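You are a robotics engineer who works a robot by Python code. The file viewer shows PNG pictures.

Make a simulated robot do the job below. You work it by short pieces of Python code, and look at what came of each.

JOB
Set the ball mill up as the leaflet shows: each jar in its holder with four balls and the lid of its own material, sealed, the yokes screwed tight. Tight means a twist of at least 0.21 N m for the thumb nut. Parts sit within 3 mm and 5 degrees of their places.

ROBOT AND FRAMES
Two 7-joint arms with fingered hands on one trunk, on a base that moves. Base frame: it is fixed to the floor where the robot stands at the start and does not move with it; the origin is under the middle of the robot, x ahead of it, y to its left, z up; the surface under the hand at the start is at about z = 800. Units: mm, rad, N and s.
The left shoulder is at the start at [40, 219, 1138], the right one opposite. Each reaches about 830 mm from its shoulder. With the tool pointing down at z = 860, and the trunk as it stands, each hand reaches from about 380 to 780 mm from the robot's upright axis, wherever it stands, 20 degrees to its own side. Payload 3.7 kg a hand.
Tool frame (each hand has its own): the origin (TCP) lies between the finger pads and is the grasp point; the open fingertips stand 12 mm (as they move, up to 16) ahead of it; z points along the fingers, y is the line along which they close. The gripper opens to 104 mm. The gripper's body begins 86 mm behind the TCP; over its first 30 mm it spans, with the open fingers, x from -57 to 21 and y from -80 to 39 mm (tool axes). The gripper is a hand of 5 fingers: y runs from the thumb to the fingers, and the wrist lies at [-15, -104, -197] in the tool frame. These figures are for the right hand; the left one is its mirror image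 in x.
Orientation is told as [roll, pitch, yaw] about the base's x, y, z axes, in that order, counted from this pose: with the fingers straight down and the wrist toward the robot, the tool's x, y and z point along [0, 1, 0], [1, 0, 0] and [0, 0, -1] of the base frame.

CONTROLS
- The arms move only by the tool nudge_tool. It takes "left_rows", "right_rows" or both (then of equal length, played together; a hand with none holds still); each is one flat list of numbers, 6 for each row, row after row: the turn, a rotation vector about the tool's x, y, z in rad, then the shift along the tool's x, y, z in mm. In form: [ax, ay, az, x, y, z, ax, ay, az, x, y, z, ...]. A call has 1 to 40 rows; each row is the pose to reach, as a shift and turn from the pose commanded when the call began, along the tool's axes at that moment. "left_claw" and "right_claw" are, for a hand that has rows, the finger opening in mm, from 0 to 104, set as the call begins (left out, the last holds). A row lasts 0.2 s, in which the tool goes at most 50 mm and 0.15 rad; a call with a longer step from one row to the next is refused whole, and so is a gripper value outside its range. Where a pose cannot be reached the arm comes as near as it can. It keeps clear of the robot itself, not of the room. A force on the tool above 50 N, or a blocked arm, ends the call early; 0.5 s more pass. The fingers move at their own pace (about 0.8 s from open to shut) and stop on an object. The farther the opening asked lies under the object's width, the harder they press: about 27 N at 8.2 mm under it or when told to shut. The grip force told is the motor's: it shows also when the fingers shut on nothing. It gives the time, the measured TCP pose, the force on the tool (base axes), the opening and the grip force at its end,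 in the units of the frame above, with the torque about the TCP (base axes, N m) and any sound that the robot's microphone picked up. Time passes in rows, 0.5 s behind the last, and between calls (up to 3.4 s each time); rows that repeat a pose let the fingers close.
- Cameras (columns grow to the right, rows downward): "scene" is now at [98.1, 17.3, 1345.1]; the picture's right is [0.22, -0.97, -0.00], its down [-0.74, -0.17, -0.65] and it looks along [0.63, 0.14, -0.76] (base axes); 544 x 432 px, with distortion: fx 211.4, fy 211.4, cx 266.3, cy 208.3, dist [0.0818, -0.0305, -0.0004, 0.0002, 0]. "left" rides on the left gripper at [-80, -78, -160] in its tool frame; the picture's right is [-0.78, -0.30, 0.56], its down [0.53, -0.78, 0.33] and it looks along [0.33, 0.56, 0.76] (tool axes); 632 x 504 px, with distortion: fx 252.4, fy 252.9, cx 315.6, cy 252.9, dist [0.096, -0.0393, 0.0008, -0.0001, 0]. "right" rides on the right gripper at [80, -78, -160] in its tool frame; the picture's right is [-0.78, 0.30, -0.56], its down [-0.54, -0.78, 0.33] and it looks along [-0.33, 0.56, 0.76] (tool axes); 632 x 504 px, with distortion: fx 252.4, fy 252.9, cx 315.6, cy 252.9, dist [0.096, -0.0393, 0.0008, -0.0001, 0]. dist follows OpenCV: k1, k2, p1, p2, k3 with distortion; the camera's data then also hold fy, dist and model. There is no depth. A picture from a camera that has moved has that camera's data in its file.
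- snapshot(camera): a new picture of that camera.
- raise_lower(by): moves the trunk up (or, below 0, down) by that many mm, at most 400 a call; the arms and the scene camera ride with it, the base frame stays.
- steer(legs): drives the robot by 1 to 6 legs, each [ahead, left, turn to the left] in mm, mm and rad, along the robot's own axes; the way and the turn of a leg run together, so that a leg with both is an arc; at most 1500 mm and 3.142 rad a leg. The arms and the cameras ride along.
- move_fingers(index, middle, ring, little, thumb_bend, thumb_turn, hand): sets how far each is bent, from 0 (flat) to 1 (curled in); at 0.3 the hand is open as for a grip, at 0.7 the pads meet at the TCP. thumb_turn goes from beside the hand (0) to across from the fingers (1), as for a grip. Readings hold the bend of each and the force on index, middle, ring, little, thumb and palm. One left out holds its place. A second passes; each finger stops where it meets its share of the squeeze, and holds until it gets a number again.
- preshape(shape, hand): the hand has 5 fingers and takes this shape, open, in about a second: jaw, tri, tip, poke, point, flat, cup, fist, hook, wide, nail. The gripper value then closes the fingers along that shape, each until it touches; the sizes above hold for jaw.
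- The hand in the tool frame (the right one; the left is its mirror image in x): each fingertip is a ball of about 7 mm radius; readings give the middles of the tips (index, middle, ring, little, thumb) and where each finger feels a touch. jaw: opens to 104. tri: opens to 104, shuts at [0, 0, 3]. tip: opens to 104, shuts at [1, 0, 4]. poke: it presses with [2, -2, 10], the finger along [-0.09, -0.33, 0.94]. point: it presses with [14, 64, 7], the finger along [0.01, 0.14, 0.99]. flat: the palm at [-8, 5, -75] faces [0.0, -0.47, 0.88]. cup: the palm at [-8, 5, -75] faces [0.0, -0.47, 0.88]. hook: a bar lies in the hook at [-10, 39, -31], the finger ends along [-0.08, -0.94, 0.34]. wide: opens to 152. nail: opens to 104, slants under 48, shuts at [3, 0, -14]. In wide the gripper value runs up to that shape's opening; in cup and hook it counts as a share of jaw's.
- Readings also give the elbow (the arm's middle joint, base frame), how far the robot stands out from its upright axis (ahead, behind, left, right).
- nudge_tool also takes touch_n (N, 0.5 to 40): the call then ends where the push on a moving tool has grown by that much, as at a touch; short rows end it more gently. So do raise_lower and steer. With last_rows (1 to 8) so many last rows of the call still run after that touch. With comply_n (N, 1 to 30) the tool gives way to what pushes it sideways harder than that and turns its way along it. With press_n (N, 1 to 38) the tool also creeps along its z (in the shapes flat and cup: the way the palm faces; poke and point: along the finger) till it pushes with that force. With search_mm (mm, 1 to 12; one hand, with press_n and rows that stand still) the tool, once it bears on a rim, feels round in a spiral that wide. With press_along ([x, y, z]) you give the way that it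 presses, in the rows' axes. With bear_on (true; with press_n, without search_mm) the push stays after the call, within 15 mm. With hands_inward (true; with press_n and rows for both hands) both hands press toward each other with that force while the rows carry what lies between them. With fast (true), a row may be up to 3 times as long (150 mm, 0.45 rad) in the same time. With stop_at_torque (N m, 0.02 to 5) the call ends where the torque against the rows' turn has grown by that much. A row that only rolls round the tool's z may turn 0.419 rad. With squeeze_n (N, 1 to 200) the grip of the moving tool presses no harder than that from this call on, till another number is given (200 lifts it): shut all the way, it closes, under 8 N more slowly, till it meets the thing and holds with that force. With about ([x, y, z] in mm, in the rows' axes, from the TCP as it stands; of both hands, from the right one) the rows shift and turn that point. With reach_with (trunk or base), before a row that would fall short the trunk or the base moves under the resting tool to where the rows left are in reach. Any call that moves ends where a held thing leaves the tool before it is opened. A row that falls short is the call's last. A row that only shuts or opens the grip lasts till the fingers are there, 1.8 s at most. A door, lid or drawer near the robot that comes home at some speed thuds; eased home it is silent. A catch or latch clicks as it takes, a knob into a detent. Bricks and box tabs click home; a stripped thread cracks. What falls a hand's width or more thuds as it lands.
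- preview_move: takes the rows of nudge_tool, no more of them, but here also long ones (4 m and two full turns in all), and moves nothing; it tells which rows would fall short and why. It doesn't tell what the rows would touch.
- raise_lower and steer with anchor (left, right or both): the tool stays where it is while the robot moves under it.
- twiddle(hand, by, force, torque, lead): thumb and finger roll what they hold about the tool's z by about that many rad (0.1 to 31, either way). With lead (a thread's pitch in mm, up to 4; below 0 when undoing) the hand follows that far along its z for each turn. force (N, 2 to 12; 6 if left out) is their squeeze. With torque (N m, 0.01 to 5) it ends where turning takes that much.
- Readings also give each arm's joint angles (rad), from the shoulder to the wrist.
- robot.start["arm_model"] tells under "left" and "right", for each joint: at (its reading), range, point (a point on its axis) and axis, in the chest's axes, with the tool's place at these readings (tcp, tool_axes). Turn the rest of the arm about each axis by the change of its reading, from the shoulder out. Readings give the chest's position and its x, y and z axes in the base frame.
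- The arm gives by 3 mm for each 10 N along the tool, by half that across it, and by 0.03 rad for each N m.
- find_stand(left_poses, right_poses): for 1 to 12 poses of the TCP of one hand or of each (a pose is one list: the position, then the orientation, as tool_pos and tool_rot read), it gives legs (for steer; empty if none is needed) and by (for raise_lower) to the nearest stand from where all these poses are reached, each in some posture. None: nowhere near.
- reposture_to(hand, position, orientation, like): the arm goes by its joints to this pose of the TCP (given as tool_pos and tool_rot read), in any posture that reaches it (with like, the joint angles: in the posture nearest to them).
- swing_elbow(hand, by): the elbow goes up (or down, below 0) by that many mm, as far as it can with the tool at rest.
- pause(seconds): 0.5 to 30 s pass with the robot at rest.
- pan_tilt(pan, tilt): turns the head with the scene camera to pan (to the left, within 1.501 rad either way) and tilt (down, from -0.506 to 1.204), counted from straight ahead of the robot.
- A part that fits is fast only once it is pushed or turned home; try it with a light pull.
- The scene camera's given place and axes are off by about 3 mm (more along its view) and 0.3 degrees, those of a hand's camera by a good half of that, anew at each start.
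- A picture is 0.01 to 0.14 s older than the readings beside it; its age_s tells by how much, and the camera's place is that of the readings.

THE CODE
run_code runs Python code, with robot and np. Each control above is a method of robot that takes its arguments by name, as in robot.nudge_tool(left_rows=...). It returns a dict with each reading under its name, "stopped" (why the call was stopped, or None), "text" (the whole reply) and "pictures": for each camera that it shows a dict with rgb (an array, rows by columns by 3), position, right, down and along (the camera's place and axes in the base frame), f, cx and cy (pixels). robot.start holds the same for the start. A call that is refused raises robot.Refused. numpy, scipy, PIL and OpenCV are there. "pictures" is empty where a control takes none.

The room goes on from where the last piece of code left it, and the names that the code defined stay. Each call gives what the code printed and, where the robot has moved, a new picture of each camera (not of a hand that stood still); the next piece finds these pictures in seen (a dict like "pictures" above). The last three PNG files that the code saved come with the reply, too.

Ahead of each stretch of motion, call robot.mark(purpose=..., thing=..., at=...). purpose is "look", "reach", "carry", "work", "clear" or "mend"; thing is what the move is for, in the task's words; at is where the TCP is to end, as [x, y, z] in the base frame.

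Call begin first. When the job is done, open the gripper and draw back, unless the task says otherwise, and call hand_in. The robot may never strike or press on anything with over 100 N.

Request:
begin()

```text
The code runs in /workdir/runs/start0.
time_s: 0.0
left_tool_pos: [401.6, 213.4, 1195.2]
left_tool_rot: [-0.002, 0.003, 0.001]
left_wrist_force: [-0.6, 0.0, -0.3]
left_torque: [0.02, -0.01, -0.01]
left_width: 103.5
left_gripper_force: 0.1
left_shape: jaw
left_bend: [0.3, 0.3, 0.3, 0.3, 0.3, 0.97]
left_finger forces: [0.0, 0.0, 0.0, 0.1, 0.0, 0.0]
left_fingertips: [[-6.1, 57.7, 2.9], [10.3, 59.3, 3.9], [28.1, 60.1, -0.1], [43.1, 56.8, -18.5], [0.1, -58.7, 1.7]]
left_joint angles: [2.072, 0.944, -1.216, 2.011, 1.593, -1.82, 1.056]
left_elbow: [214.9, 465.6, 1241.7]
right_tool_pos: [546.5, -225.1, 1127.6]
right_tool_rot: [0.001, 0.001, -0.003]
right_wrist_force: [0.4, 0.1, -0.5]
right_torque: [0.0, 0.02, -0.02]
right_width: 103.5
right_gripper_force: 0.0
right_shape: jaw
right_bend: [0.3, 0.3, 0.3, 0.3, 0.3, 0.97]
right_finger forces: [0.1, 0.0, 0.0, 0.0, 0.0, 0.1]
right_fingertips: [[6.2, 58.7, 2.8], [-11.1, 59.1, 4.6], [-28.1, 58.7, -0.5], [-42.5, 56.9, -19.2], [-0.1, -58.4, 1.4]]
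right_joint angles: [1.857, 0.827, -1.353, 1.662, -1.815, 1.541, -2.33]
right_elbow: [260.1, -437.5, 1205.5]
trunk travel left (down, up): [-375.0, 96.0]
robot x, y, heading: [-0.7, -0.0, -0.0]
stands out: [621.0, 359.0, 537.0, 511.0]
chest position: [2.1, 0.2, 1137.5]
chest axes: [[1.0, 0.0, -0.0019], [0.0, 1.0, -0.0001], [0.0019, 0.0001, 1.0]]
head pan, tilt: [0.223, 0.862]
at 0 s; pictures: scene, right, left
```

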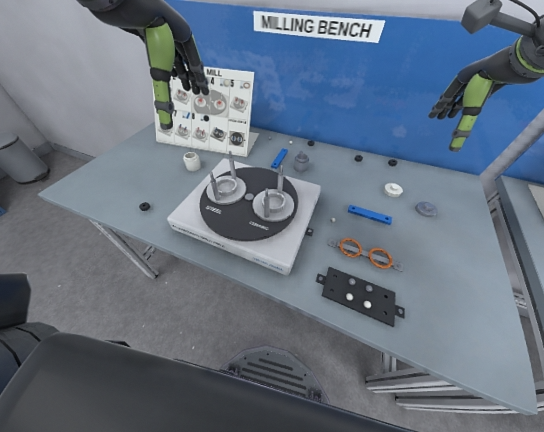

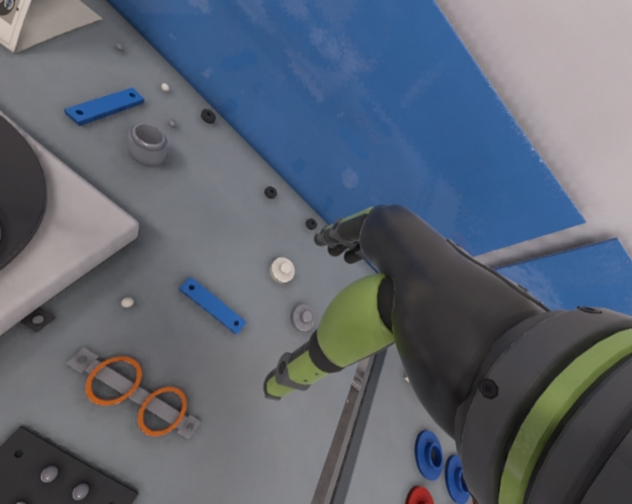

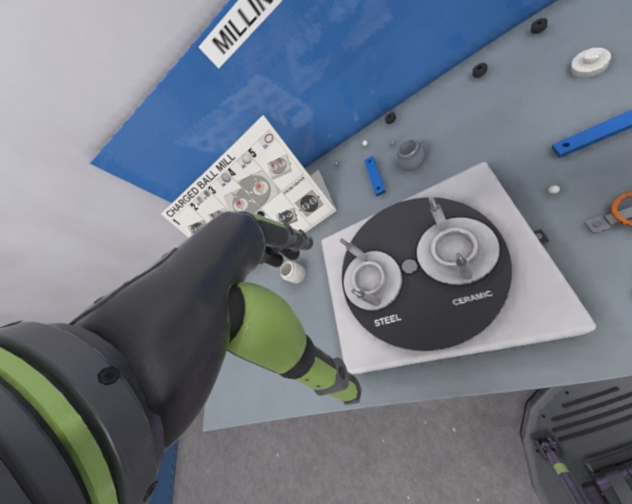

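```python
import numpy as np, cv2, os
from PIL import Image
print(robot.start.keys())
P=robot.start['pictures']
for k,v in P.items():
    print(k,{a:(b if a!='rgb' else b.shape) for a,b in v.items()})
def crop(p,x0,y0,x1,y1,s,name):
    im=p['rgb'][y0:y1,x0:x1]
    im=cv2.resize(im,None,fx=s,fy=s,interpolation=cv2.INTER_CUBIC)
    Image.fromarray(im).save(name)
crop(P['scene'],140,55,270,165,8,'a.png')
crop(P['left'],150,105,350,255,6,'b.png')
crop(P['scene'],120,120,460,340,4,'c.png')
print(robot.start['arm_model'])
print(os.getcwd(),os.listdir('.'))
```

```text
dict_keys(['stopped', 'text', 'time_s', 'left_tool_pos', 'left_tool_rot', 'left_wrist_force', 'left_torque', 'left_width', 'left_gripper_force', 'left_shape', 'left_bend', 'left_finger forces', 'left_fingertips', 'left_joint angles', 'left_elbow', 'right_tool_pos', 'right_tool_rot', 'right_wrist_force', 'right_torque', 'right_width', 'right_gripper_force', 'right_shape', 'right_bend', 'right_finger forces', 'right_fingertips', 'right_joint angles', 'right_elbow', 'trunk travel left (down, up)', 'robot x, y, heading', 'stands out', 'chest position', 'chest axes', 'head pan, tilt', 'pictures', 'arm_model'])
scene {'position': array([  98.1,   17.3, 1345.1]), 'right': array([ 2.221e-01, -9.750e-01, -4.000e-04]), 'down': array([-0.7419, -0.1688, -0.649 ]), 'along': array([ 0.6327,  0.1444, -0.7608]), 'f': 211.4, 'cx': 266.3, 'cy': 208.3, 'fy': 211.4, 'dist': array([ 0.0818, -0.0305, -0.0004,  0.0002,  0.    ]), 'model': 'radial', 'age_s': 0.053, 'rgb': (432, 544, 3)}
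right {'position': array([ 467.1, -145.2, 1288. ]), 'right': array([ 0.2955, -0.7765,  0.5564]), 'down': array([-0.7779, -0.5338, -0.3318]), 'along': array([ 0.5547, -0.3348, -0.7618]), 'f': 252.4, 'cx': 315.6, 'cy': 252.9, 'fy': 252.9, 'dist': array([ 0.096 , -0.0393,  0.0008, -0.0001,  0.    ]), 'model': 'radial', 'age_s': 0.051, 'rgb': (504, 632, 3)}
left {'position': array([ 324.7,  132.2, 1355.6]), 'right': array([-0.2958, -0.7773, -0.5551]), 'down': array([-0.7784,  0.5331, -0.3315]), 'along': array([ 0.5537,  0.334 , -0.7629]), 'f': 252.4, 'cx': 315.6, 'cy': 252.9, 'fy': 252.9, 'dist': array([ 0.096 , -0.0393,  0.0008, -0.0001,  0.    ]), 'model': 'radial', 'age_s': 0.054, 'rgb': (504, 632, 3)}
{'left': {'at': [2.07101, 0.94475, -1.21597, 2.01132, 1.59436, -1.81985, 1.05558], 'range': [[-1.15192, 2.96706], [-0.40143, 2.56563], [-2.56563, 2.56563], [0.03491, 2.51327], [-2.86234, 2.86234], [-2.00713, 2.00713], [-3.00197, 3.00197]], 'point': [[37.9, 150.5, 0.7], [37.9, 219.1, 0.7], [86.8, 296.2, 27.5], [210.8, 465.1, 103.6], [246.1, 396.1, 159.9], [292.3, 228.4, 256.7], [325.5, 228.4, 212.8]], 'axis': [[0.0, -1.0, -0.0001], [-0.4813, -0.0001, 0.8766], [-0.5136, -0.8103, -0.2821], [0.6981, -0.2035, -0.6865], [-0.2323, 0.8425, -0.486], [-0.6935, -0.4938, -0.5246], [-0.6036, 0.0008, 0.7973]], 'slides': [False, False, False, False, False, False, False], 'tcp': [397.2, 213.2, 59.7], 'tool_axes': [[-0.0005, 1.0, -0.0014], [1.0, 0.0005, 0.0023], [0.0023, -0.0014, -1.0]]}, 'right': {'at': [1.85755, 0.82694, -1.35315, 1.66086, -1.81514, 1.54165, -2.32932], 'range': [[-1.15192, 2.96706], [-0.40143, 2.56563], [-2.56563, 2.56563], [0.03491, 2.51327], [-2.86234, 2.86234], [-2.00713, 2.00713], [-3.00197, 3.00197]], 'point': [[37.9, -150.7, 0.6], [37.9, -219.2, 0.6], [99.7, -289.2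, 19.0], [256.4, -439.4, 70.0], [323.5, -385.0, 111.4], [436.3, -240.7, 189.5], [469.5, -240.7, 145.7]], 'axis': [[0.0, -1.0, -0.0001], [0.2846, 0.0001, -0.9586], [0.6492, -0.7358, 0.1927], [-0.4302, -0.1462, 0.8908], [0.5664, 0.7246, 0.3925], [-0.5779, 0.6888, -0.4376], [0.6038, 0.0001, -0.7972]], 'slides': [False, False, False, False, False, False, False], 'tcp': [541.2, -225.6, -7.5], 'tool_axes': [[0.001, 1.0, 0.0009], [1.0, -0.001, 0.0024], [0.0024, 0.0009, -1.0]]}}
/workdir/runs/start0 ['now.json', '.link', '.new', 'a.png', '.mark', 'c.png', '.shown', 'printed.txt', 'pics', 'b.png']
at 0 s; pictures: a.png, b.png, c.png
```

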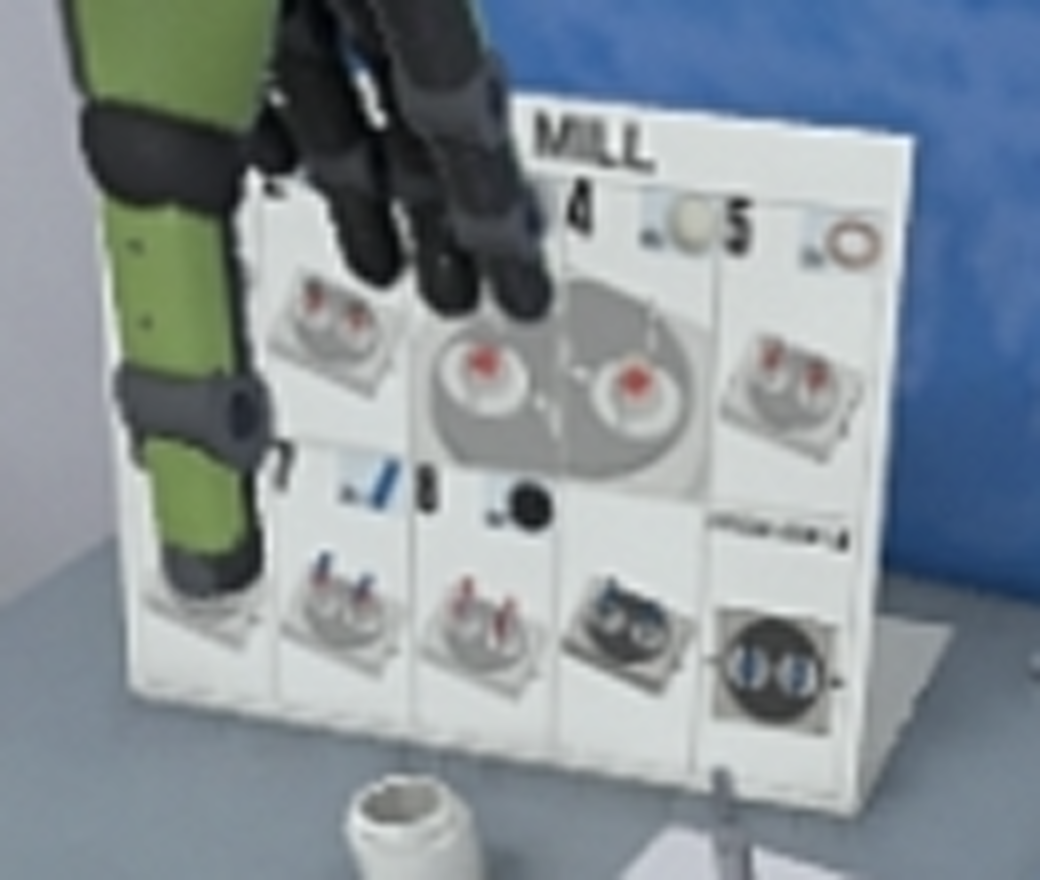

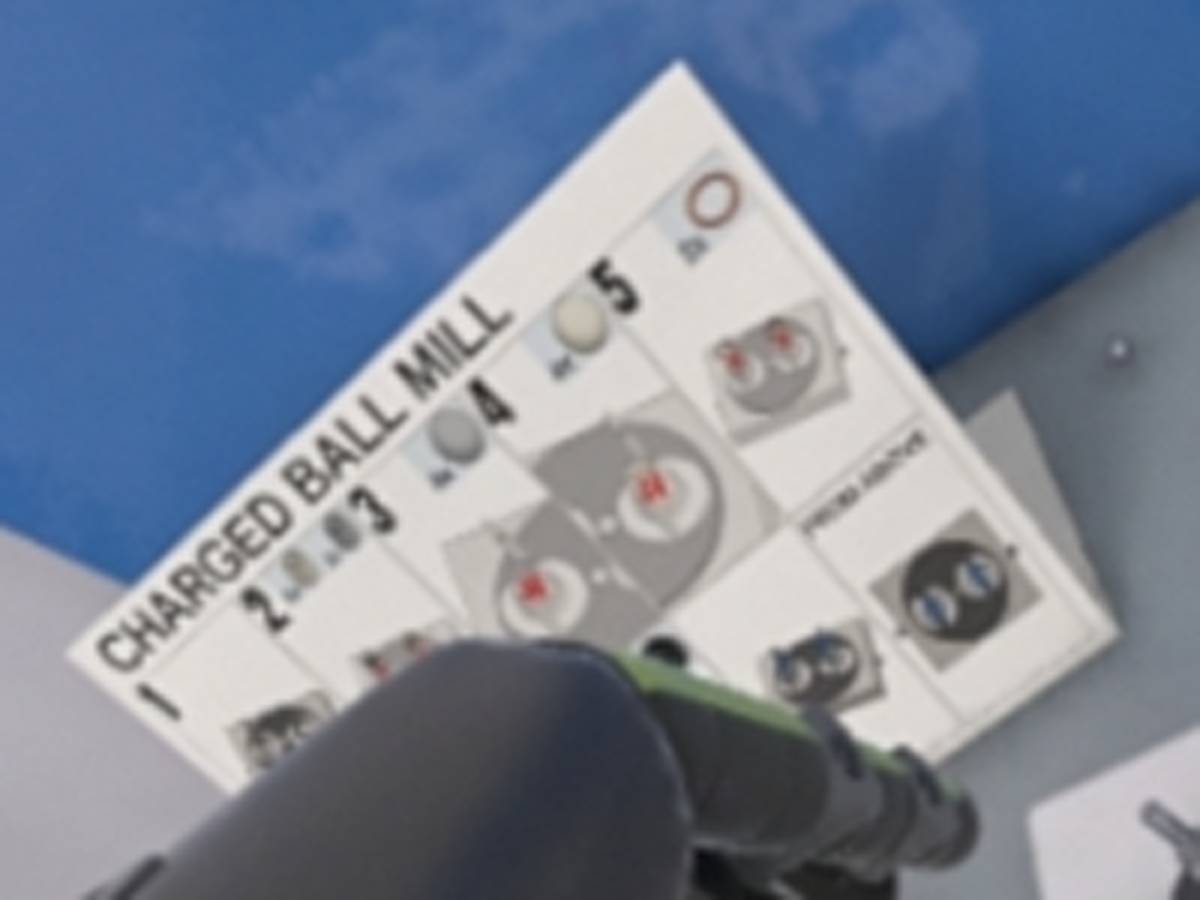

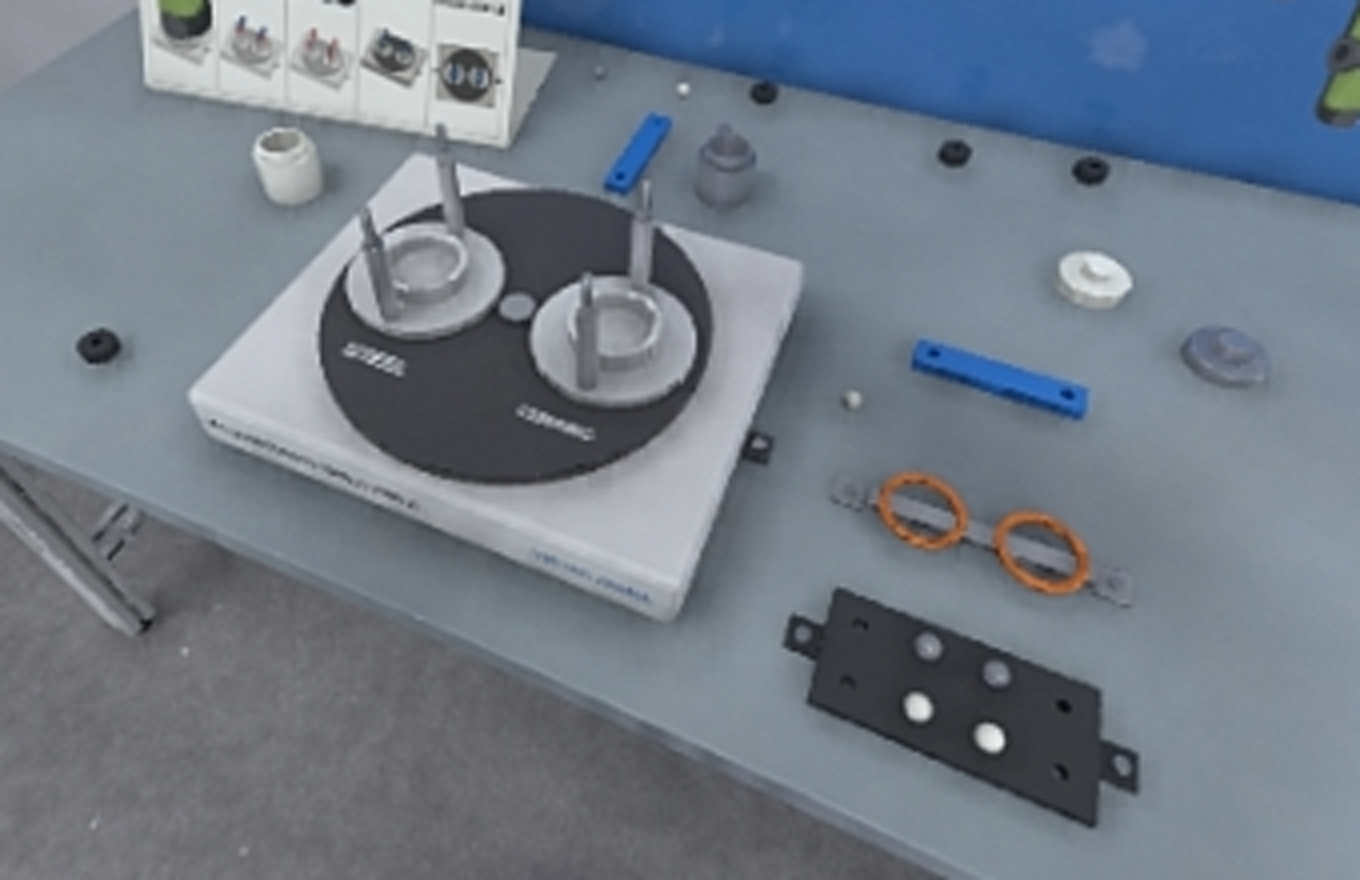

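```python
from scipy.spatial.transform import Rotation as Rot
from scipy.optimize import least_squares
def Kof(p): return np.array([[p['f'],0,p['cx']],[0,p.get('fy',p['f']),p['cy']],[0,0,1.]])
def Rof(p):
    R=np.array([p['right'],p['down'],p['along']],float)
    u,s,vt=np.linalg.svd(R); return u@vt
def proj(p,X):
    X=np.atleast_2d(np.asarray(X,float))
    c=(X-p['position'])@Rof(p).T
    x=c[:,0]/c[:,2]; y=c[:,1]/c[:,2]
    k1,k2,p1,p2,k3=p['dist']
    r2=x*x+y*y
    g=1+k1*r2+k2*r2*r2+k3*r2**3
    xd=x*g+2*p1*x*y+p2*(r2+2*x*x); yd=y*g+p1*(r2+2*y*y)+2*p2*x*y
    uv=np.stack([p['f']*xd+p['cx'],p.get('fy',p['f'])*yd+p['cy']],1)
    uv[(c[:,2]<=1)|(r2>3.2)]=-1e4
    return uv
def ray(p,uv):
    uv=np.atleast_2d(np.asarray(uv,float))
    n=cv2.undistortPointsIter(uv.reshape(-1,1,2),Kof(p),np.asarray(p['dist'],float),None,None,(cv2.TERM_CRITERIA_COUNT|cv2.TERM_CRITERIA_EPS,100,1e-10)).reshape(-1,2)
    d=np.c_[n,np.ones(len(n))]@Rof(p)
    return d/np.linalg.norm(d,axis=1,keepdims=True)
def onz(p,uv,z):
    d=ray(p,uv); t=(z-p['position'][2])/d[:,2]
    r=p['position']+d*t[:,None]
    return r[0] if len(r)==1 else r
def tri(obs):
    A=np.zeros((3,3));b=np.zeros(3)
    for p,uv in obs:
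        d=ray(p,uv)[0];M=np.eye(3)-np.outer(d,d);A+=M;b+=M@p['position']
    X=np.linalg.solve(A,b)
    return X,[np.round(proj(p,X)[0]-uv,2) for p,uv in obs]
def ortho(p,x0,x1,y0,y1,z,s,grid=50):
    xs=np.arange(x1,x0,-1/s); ys=np.arange(y1,y0,-1/s)
    Y,X=np.meshgrid(ys,xs)
    uv=proj(p,np.c_[X.ravel(),Y.ravel(),np.full(X.size,z)]).astype(np.float32)
    im=cv2.remap(p['rgb'],uv[:,0].reshape(X.shape),uv[:,1].reshape(X.shape),cv2.INTER_CUBIC)
    if grid:
        ov=im.copy()
        for x in np.arange(np.ceil(x0/grid)*grid,x1,grid):
            r=int(round((x1-x)*s)); cv2.line(ov,(0,r),(im.shape[1],r),(255,255,0),1)
        for y in np.arange(np.ceil(y0/grid)*grid,y1,grid):
            c=int(round((y1-y)*s)); cv2.line(ov,(c,0),(c,im.shape[0]),(255,255,0),1)
        im=cv2.addWeighted(im,0.75,ov,0.25,0)
        for x in np.arange(np.ceil(x0/grid)*grid,x1,grid):
            r=int(round((x1-x)*s)); cv2.putText(im,str(int(x)),(2,r-2),0,0.4,(255,255,0),1)
        for y in np.arange(np.ceil(y0/grid)*grid,y1,grid):
            c=int(round((y1-y)*s)); cv2.putText(im,str(int(y)),(c+2,12),0,0.4,(255,255,0),1)
    return im
def save(im,n): Image.fromarray(im).save(n)
P0=P
for k,n in zip(['scene','right','left'],'abc'):
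    save(ortho(P[k],200,850,-450,600,800,1.3),n+'.png')
```

```text
at 0 s; pictures: a.png, b.png, c.png
```

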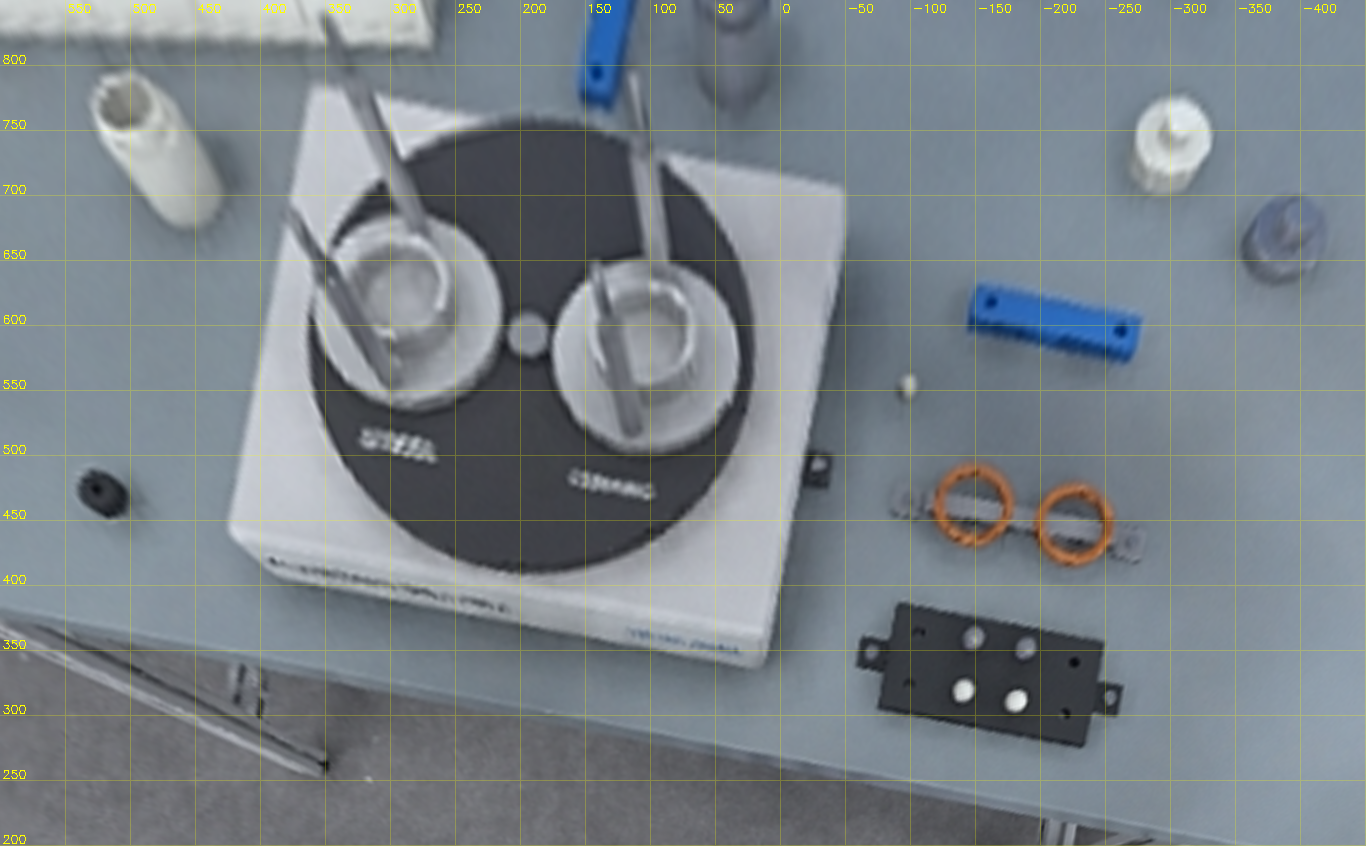

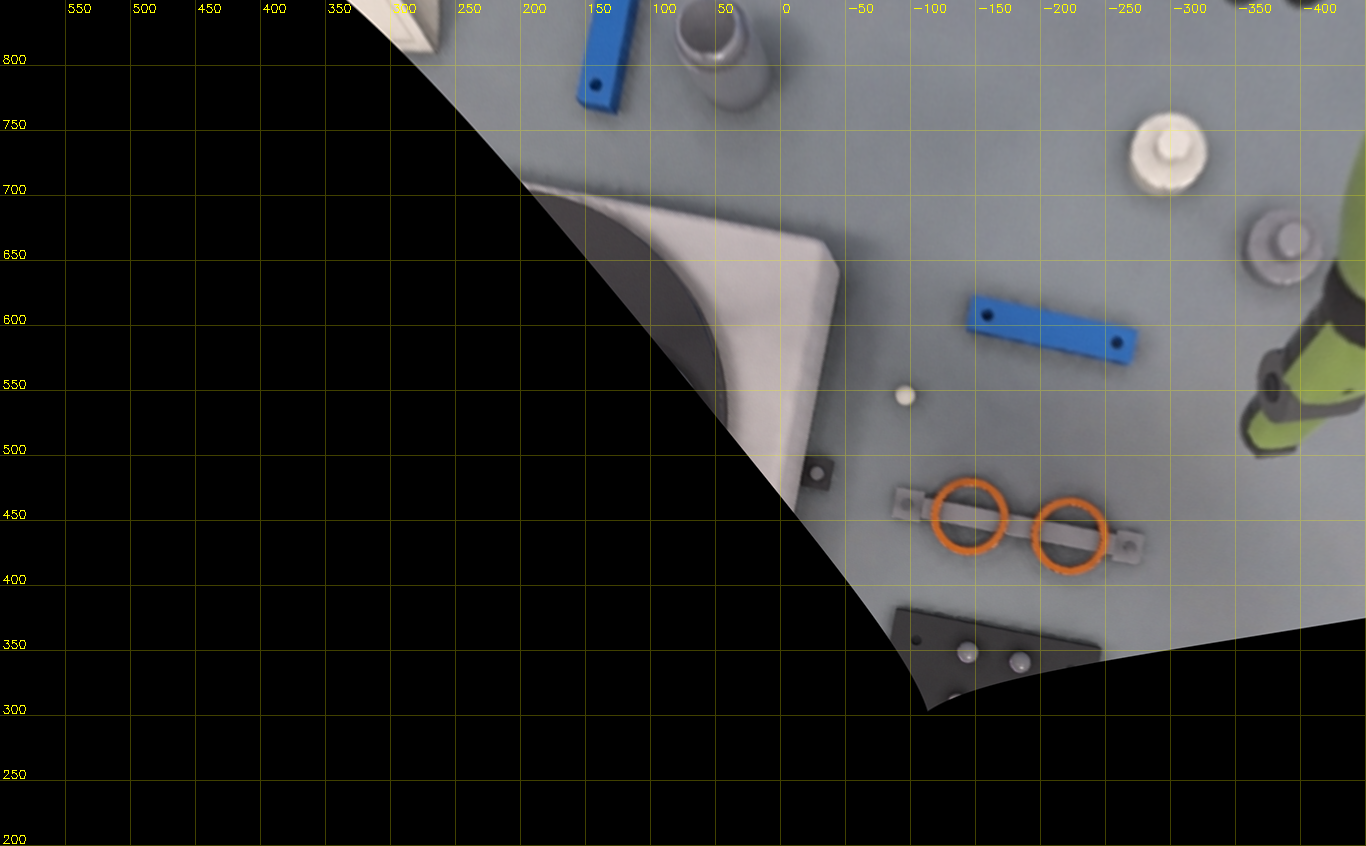

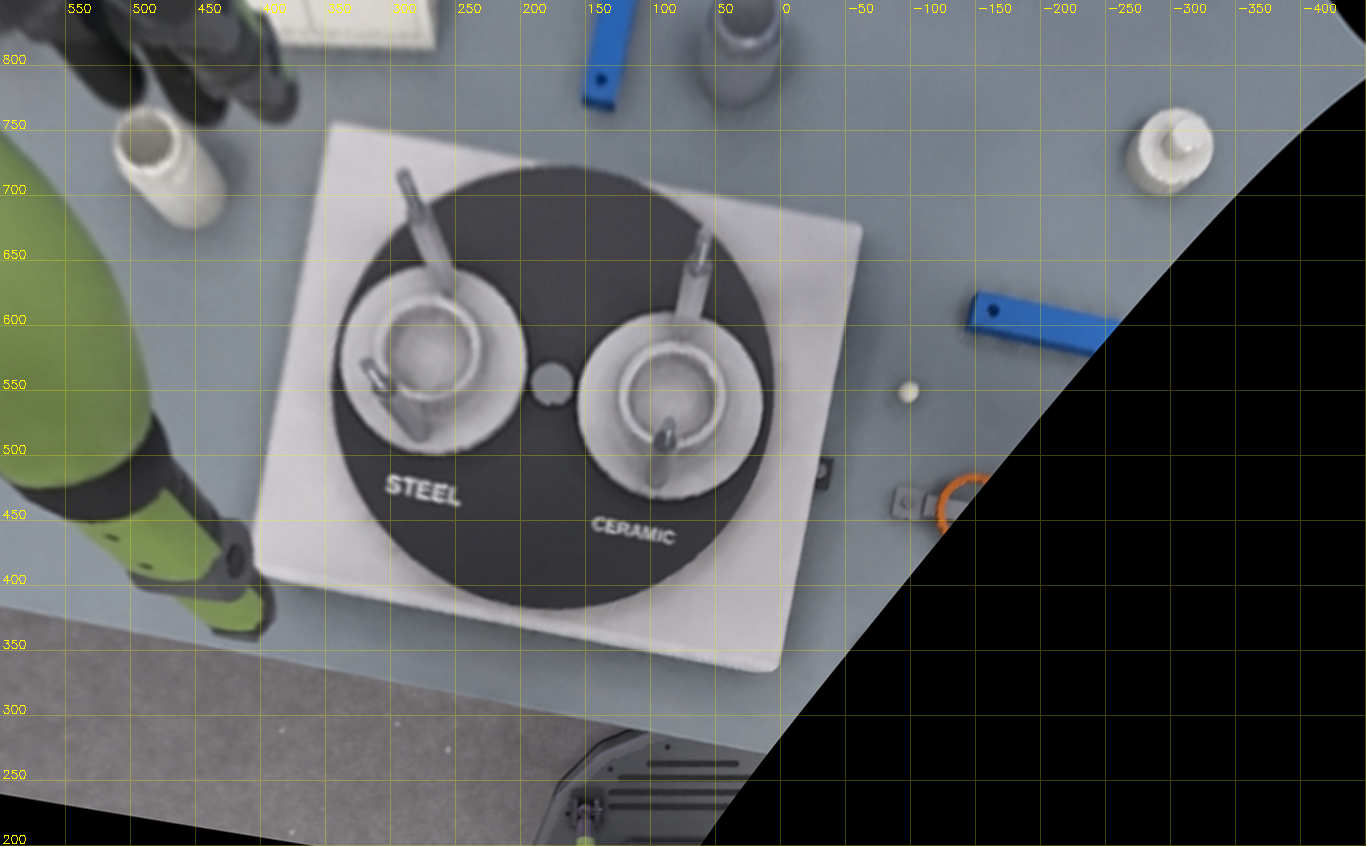

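```python
ims=[ortho(P[k],650,1150,-500,600,800,1.2) for k in ['scene','right','left']]
save(np.vstack(ims),'a.png')
crop(P['right'],50,30,350,350,4,'b.png')
crop(P['left'],260,90,540,350,5,'c.png')
```

```text
at 0 s; pictures: a.png, b.png, c.png
```

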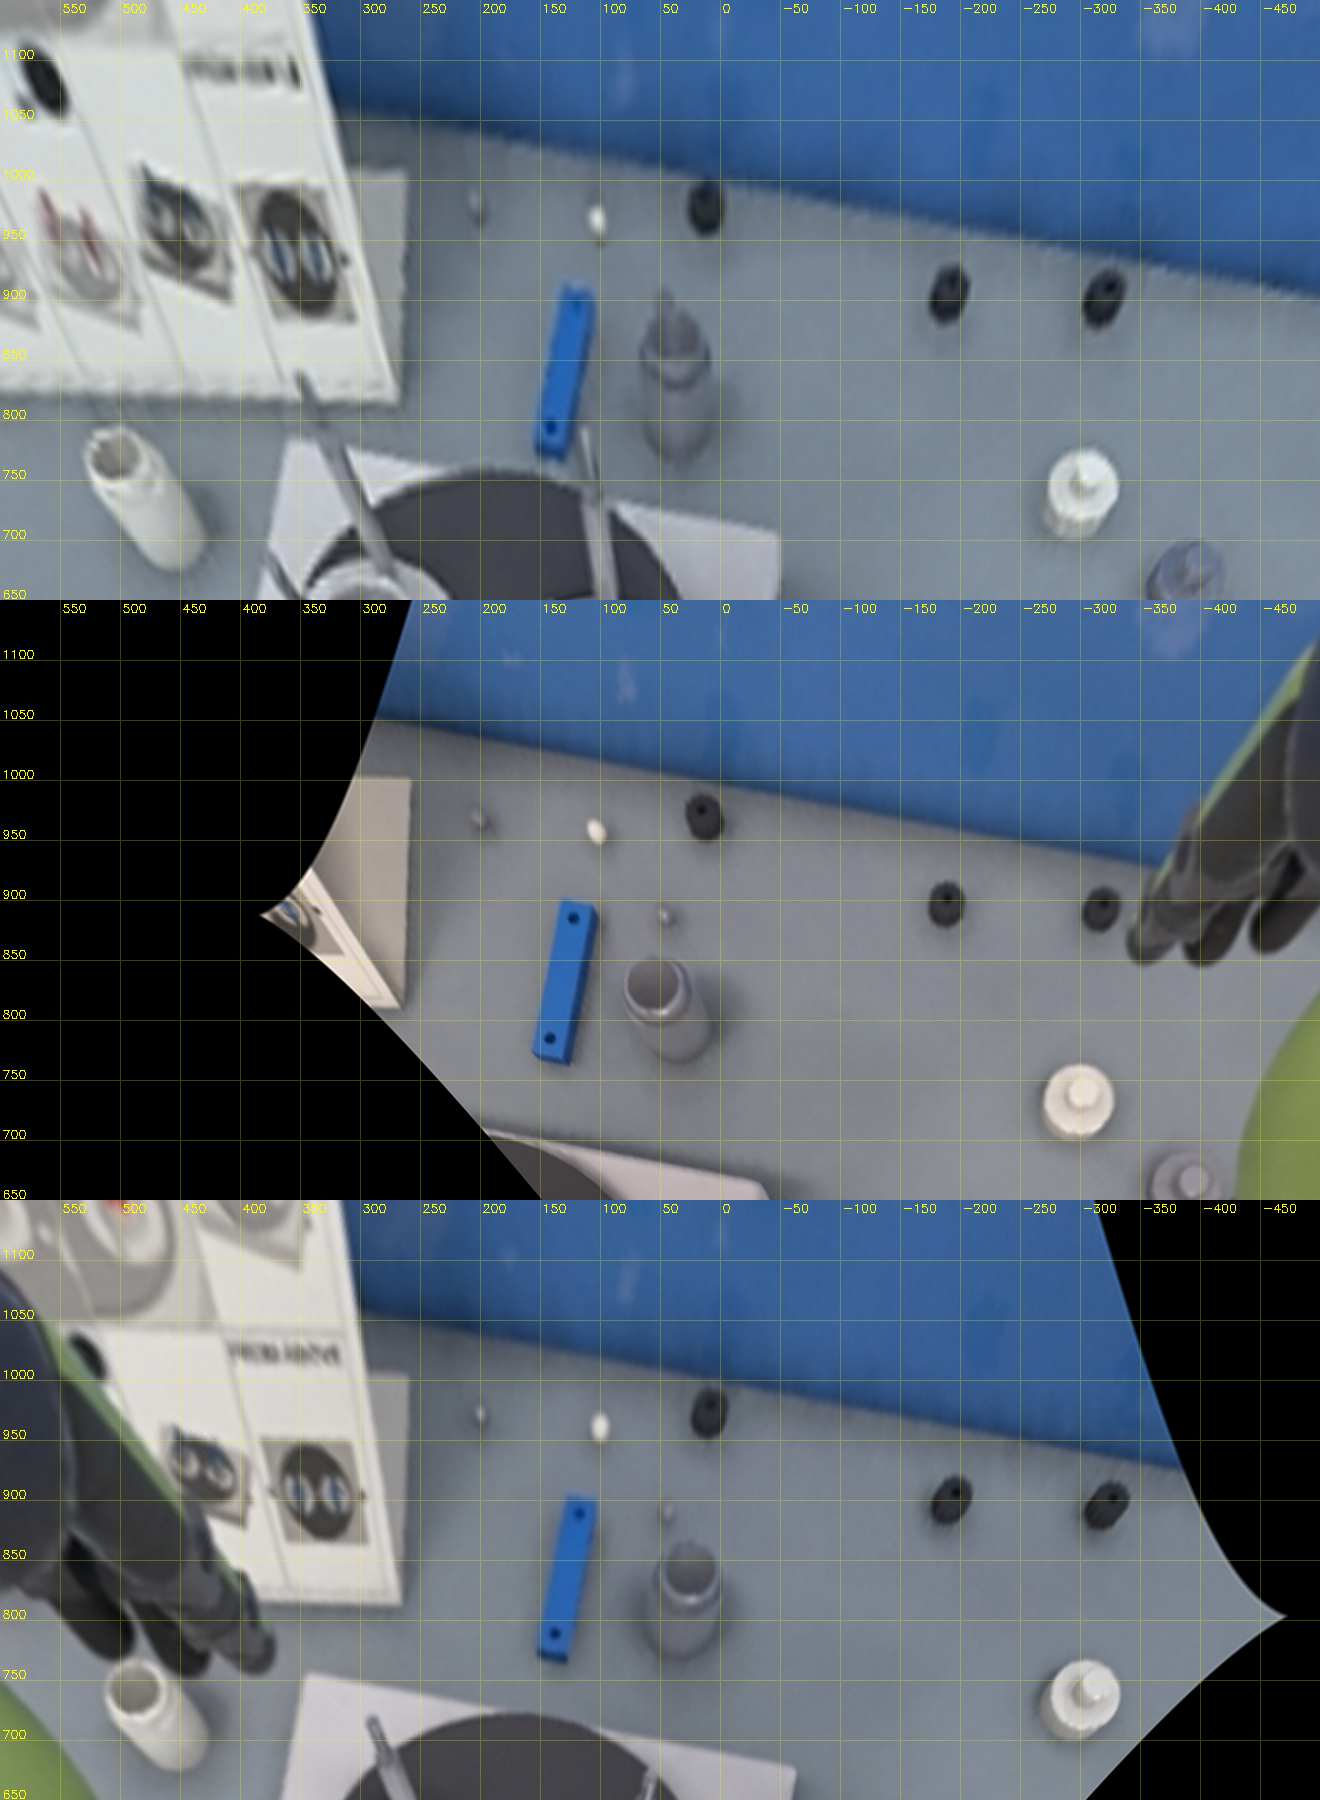

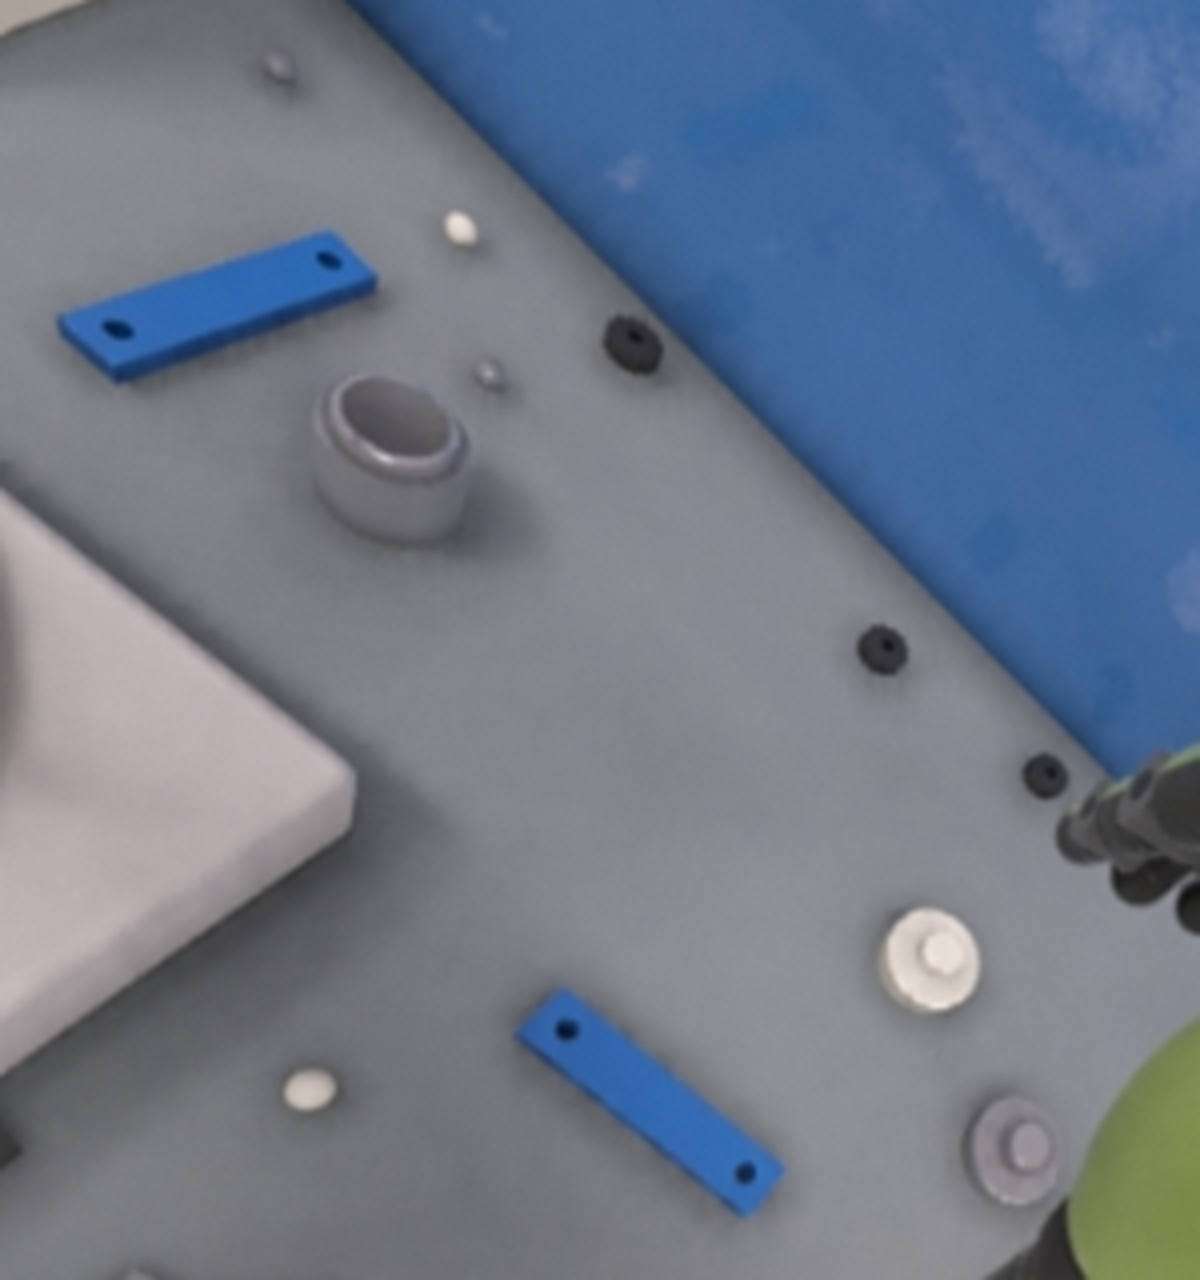

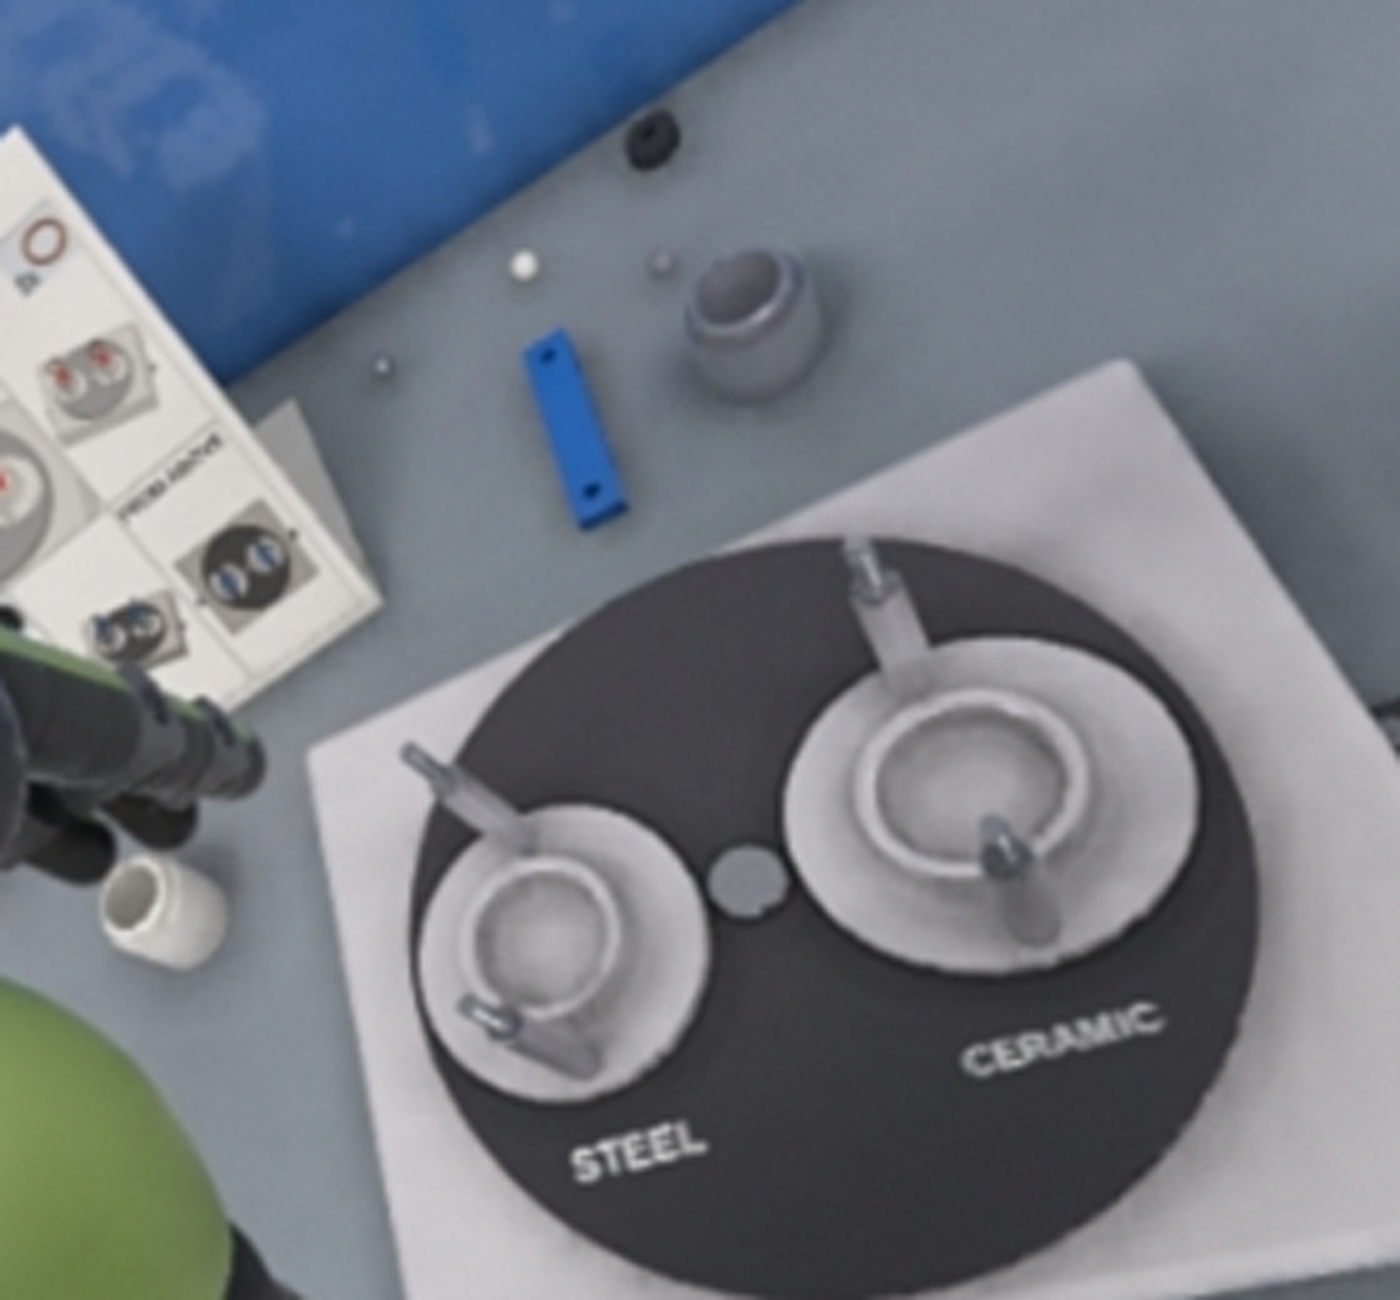

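```python
np.set_printoptions(precision=2,suppress=True,linewidth=160)
def cp(o,s,u,v): return np.array([o[0]+(u+.5)/s-.5,o[1]+(v+.5)/s-.5])
S=lambda u,v:(P0['scene'],cp((120,120),4,u,v))
L=lambda u,v:(P0['left'],cp((260,90),5,u,v))
Rr=lambda u,v:(P0['right'],cp((50,30),4,u,v))
T={'postSf':[S(441,130),L(411,751)],'postSn':[S(366,211),L(472,1008)],'postCf':[S(646,184),L(857,549)],'postCn':[S(587,279),L(992,828)],
'hub':[S(516,306),L(748,881)],'S1':[S(600,73),L(382,367),Rr(281,66)],'C1':[S(683,90),L(524,266),Rr(460,228)],'S2':[L(662,264),Rr(489,373)],
'C2':[S(852,399),Rr(310,1090)],'N1':[S(764,93),L(653,140),Rr(633,345)],'N2':[S(954,153),Rr(882,650)],'N3':[S(1091,170),Rr(1045,776)],
'Y1n':[S(620,176),L(592,490),Rr(117,329)],'Y1f':[S(658,121),L(548,356),Rr(328,260)],'Y2l':[S(933,353),Rr(567,1029)],'Y2r':[S(1067,395),Rr(745,1173)],
'jarS':[L(738,285),Rr(397,417)],'jarC':[S(280,141),L(130,897)],'lidC':[S(1097,264),Rr(942,952)],'lidS':[S(1233,347),Rr(1029,1144)],
'holdS':[S(421,260),L(541,936)],'holdC':[S(615,322),L(970,786)]}
for k,o in T.items():
    X,e=tri(o);print(k,X,e)
def zoom(p,X,half=30,s=10,pts=None):
    c=proj(p,X)[0] if len(X)==3 else np.array(X)
    x0=int(round(c[0]))-half;y0=int(round(c[1]))-half
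    M=np.array([[s,0,-(x0-0.5)*s-0.5],[0,s,-(y0-0.5)*s-0.5]],float)
    im=cv2.warpAffine(p['rgb'],M,(2*half*s,2*half*s),flags=cv2.INTER_CUBIC)
    if pts is not None:
        for q in proj(p,pts):
            cv2.circle(im,(int(round((q[0]*s+M[0,2])*4)),int(round((q[1]*s+M[1,2])*4))),5,(255,0,0),-1,cv2.LINE_AA,2)
    cv2.putText(im,f'{x0},{y0} x{s}',(3,14),0,0.45,(255,255,0),1)
    return im
save(np.vstack([np.hstack([zoom(P0['right'],[790,35,830]),zoom(P0['left'],[700,455,830]),zoom(P0['scene'],[700,455,830])]),
 np.hstack([zoom(P0['right'],[720,-295,810]),zoom(P0['left'],[720,-295,810]),zoom(P0['right'],[450,-145,810],half=50,s=6)])]),'a.png')
```

```text
postSf [588.83 238.11 978.93] [array([ 0., -0.]), array([-0.,  0.])]
postSn [487.96 255.01 982.27] [array([-0.29,  0.02]), array([ 0.27, -0.35])]
postCf [556.22  81.7  982.15] [array([-0.4 ,  0.18]), array([ 0.4 , -0.74])]
postCn [459.27 100.33 981.52] [array([-0.32,  0.11]), array([ 0.36, -0.54])]
hub [521.83 169.2  878.44] [array([ 0.02, -0.01]), array([-0.02,  0.03])]
S1 [966.07 199.19 804.95] [array([0.06, 0.35]), array([ 0.03, -0.17]), array([-0.27, -0.91])]
C1 [951.34 100.57 806.87] [array([0.  , 0.12]), array([0.15, 0.05]), array([ 0.01, -0.52])]
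S2 [884.65  45.06 804.36] [array([0.14, 0.13]), array([ 0.08, -0.25])]
C2 [544.84 -96.53 809.32] [array([0.22, 0.14]), array([-0.33, -0.42])]
N1 [960.03  10.84 809.74] [array([0.13, 0.09]), array([0.06, 0.2 ]), array([-0.03, -0.5 ])]
N2 [ 885.54 -186.24  812.53] [array([0.17, 0.12]), array([-0.15, -0.34])]
N3 [ 878.61 -310.94  815.83] [array([0.18, 0.07]), array([-0.15, -0.22])]
Y1n [779.33 137.41 810.85] [array([0.22, 0.25]), array([0.09, 0.17]), array([-0.33, -1.12])]
Y1f [875.32 116.8  813.34] [array([-0.11,  0.4 ]), array([ 0.29, -0.34]), array([-0.2 , -1.05])]
Y2l [ 604.71 -158.13  813.05] [array([0.23, 0.12]), array([-0.28, -0.37])]
Y2r [ 583.66 -255.62  812.36] [array([0.11, 0.04]), array([-0.11, -0.13])]
jarS [791.74  34.4  853.92] [array([0.27, 0.24]), array([ 0.14, -0.5 ])]
jarC [698.18 451.62 858.1 ] [array([0.18, 0.01]), array([-0.15,  0.17])]
lidC [ 724.54 -291.18  828.23] [array([0.54, 0.16]), array([-0.51, -0.59])]
lidS [ 660.21 -384.95  816.19] [array([0.27, 0.04]), array([-0.24, -0.21])]
holdS [535.98 246.35 897.13] [array([ 0.37, -0.06]), array([-0.32,  0.47])]
holdC [506.54  90.38 895.17] [array([-0.29,  0.1 ]), array([ 0.29, -0.45])]
at 0 s; pictures: a.png
```

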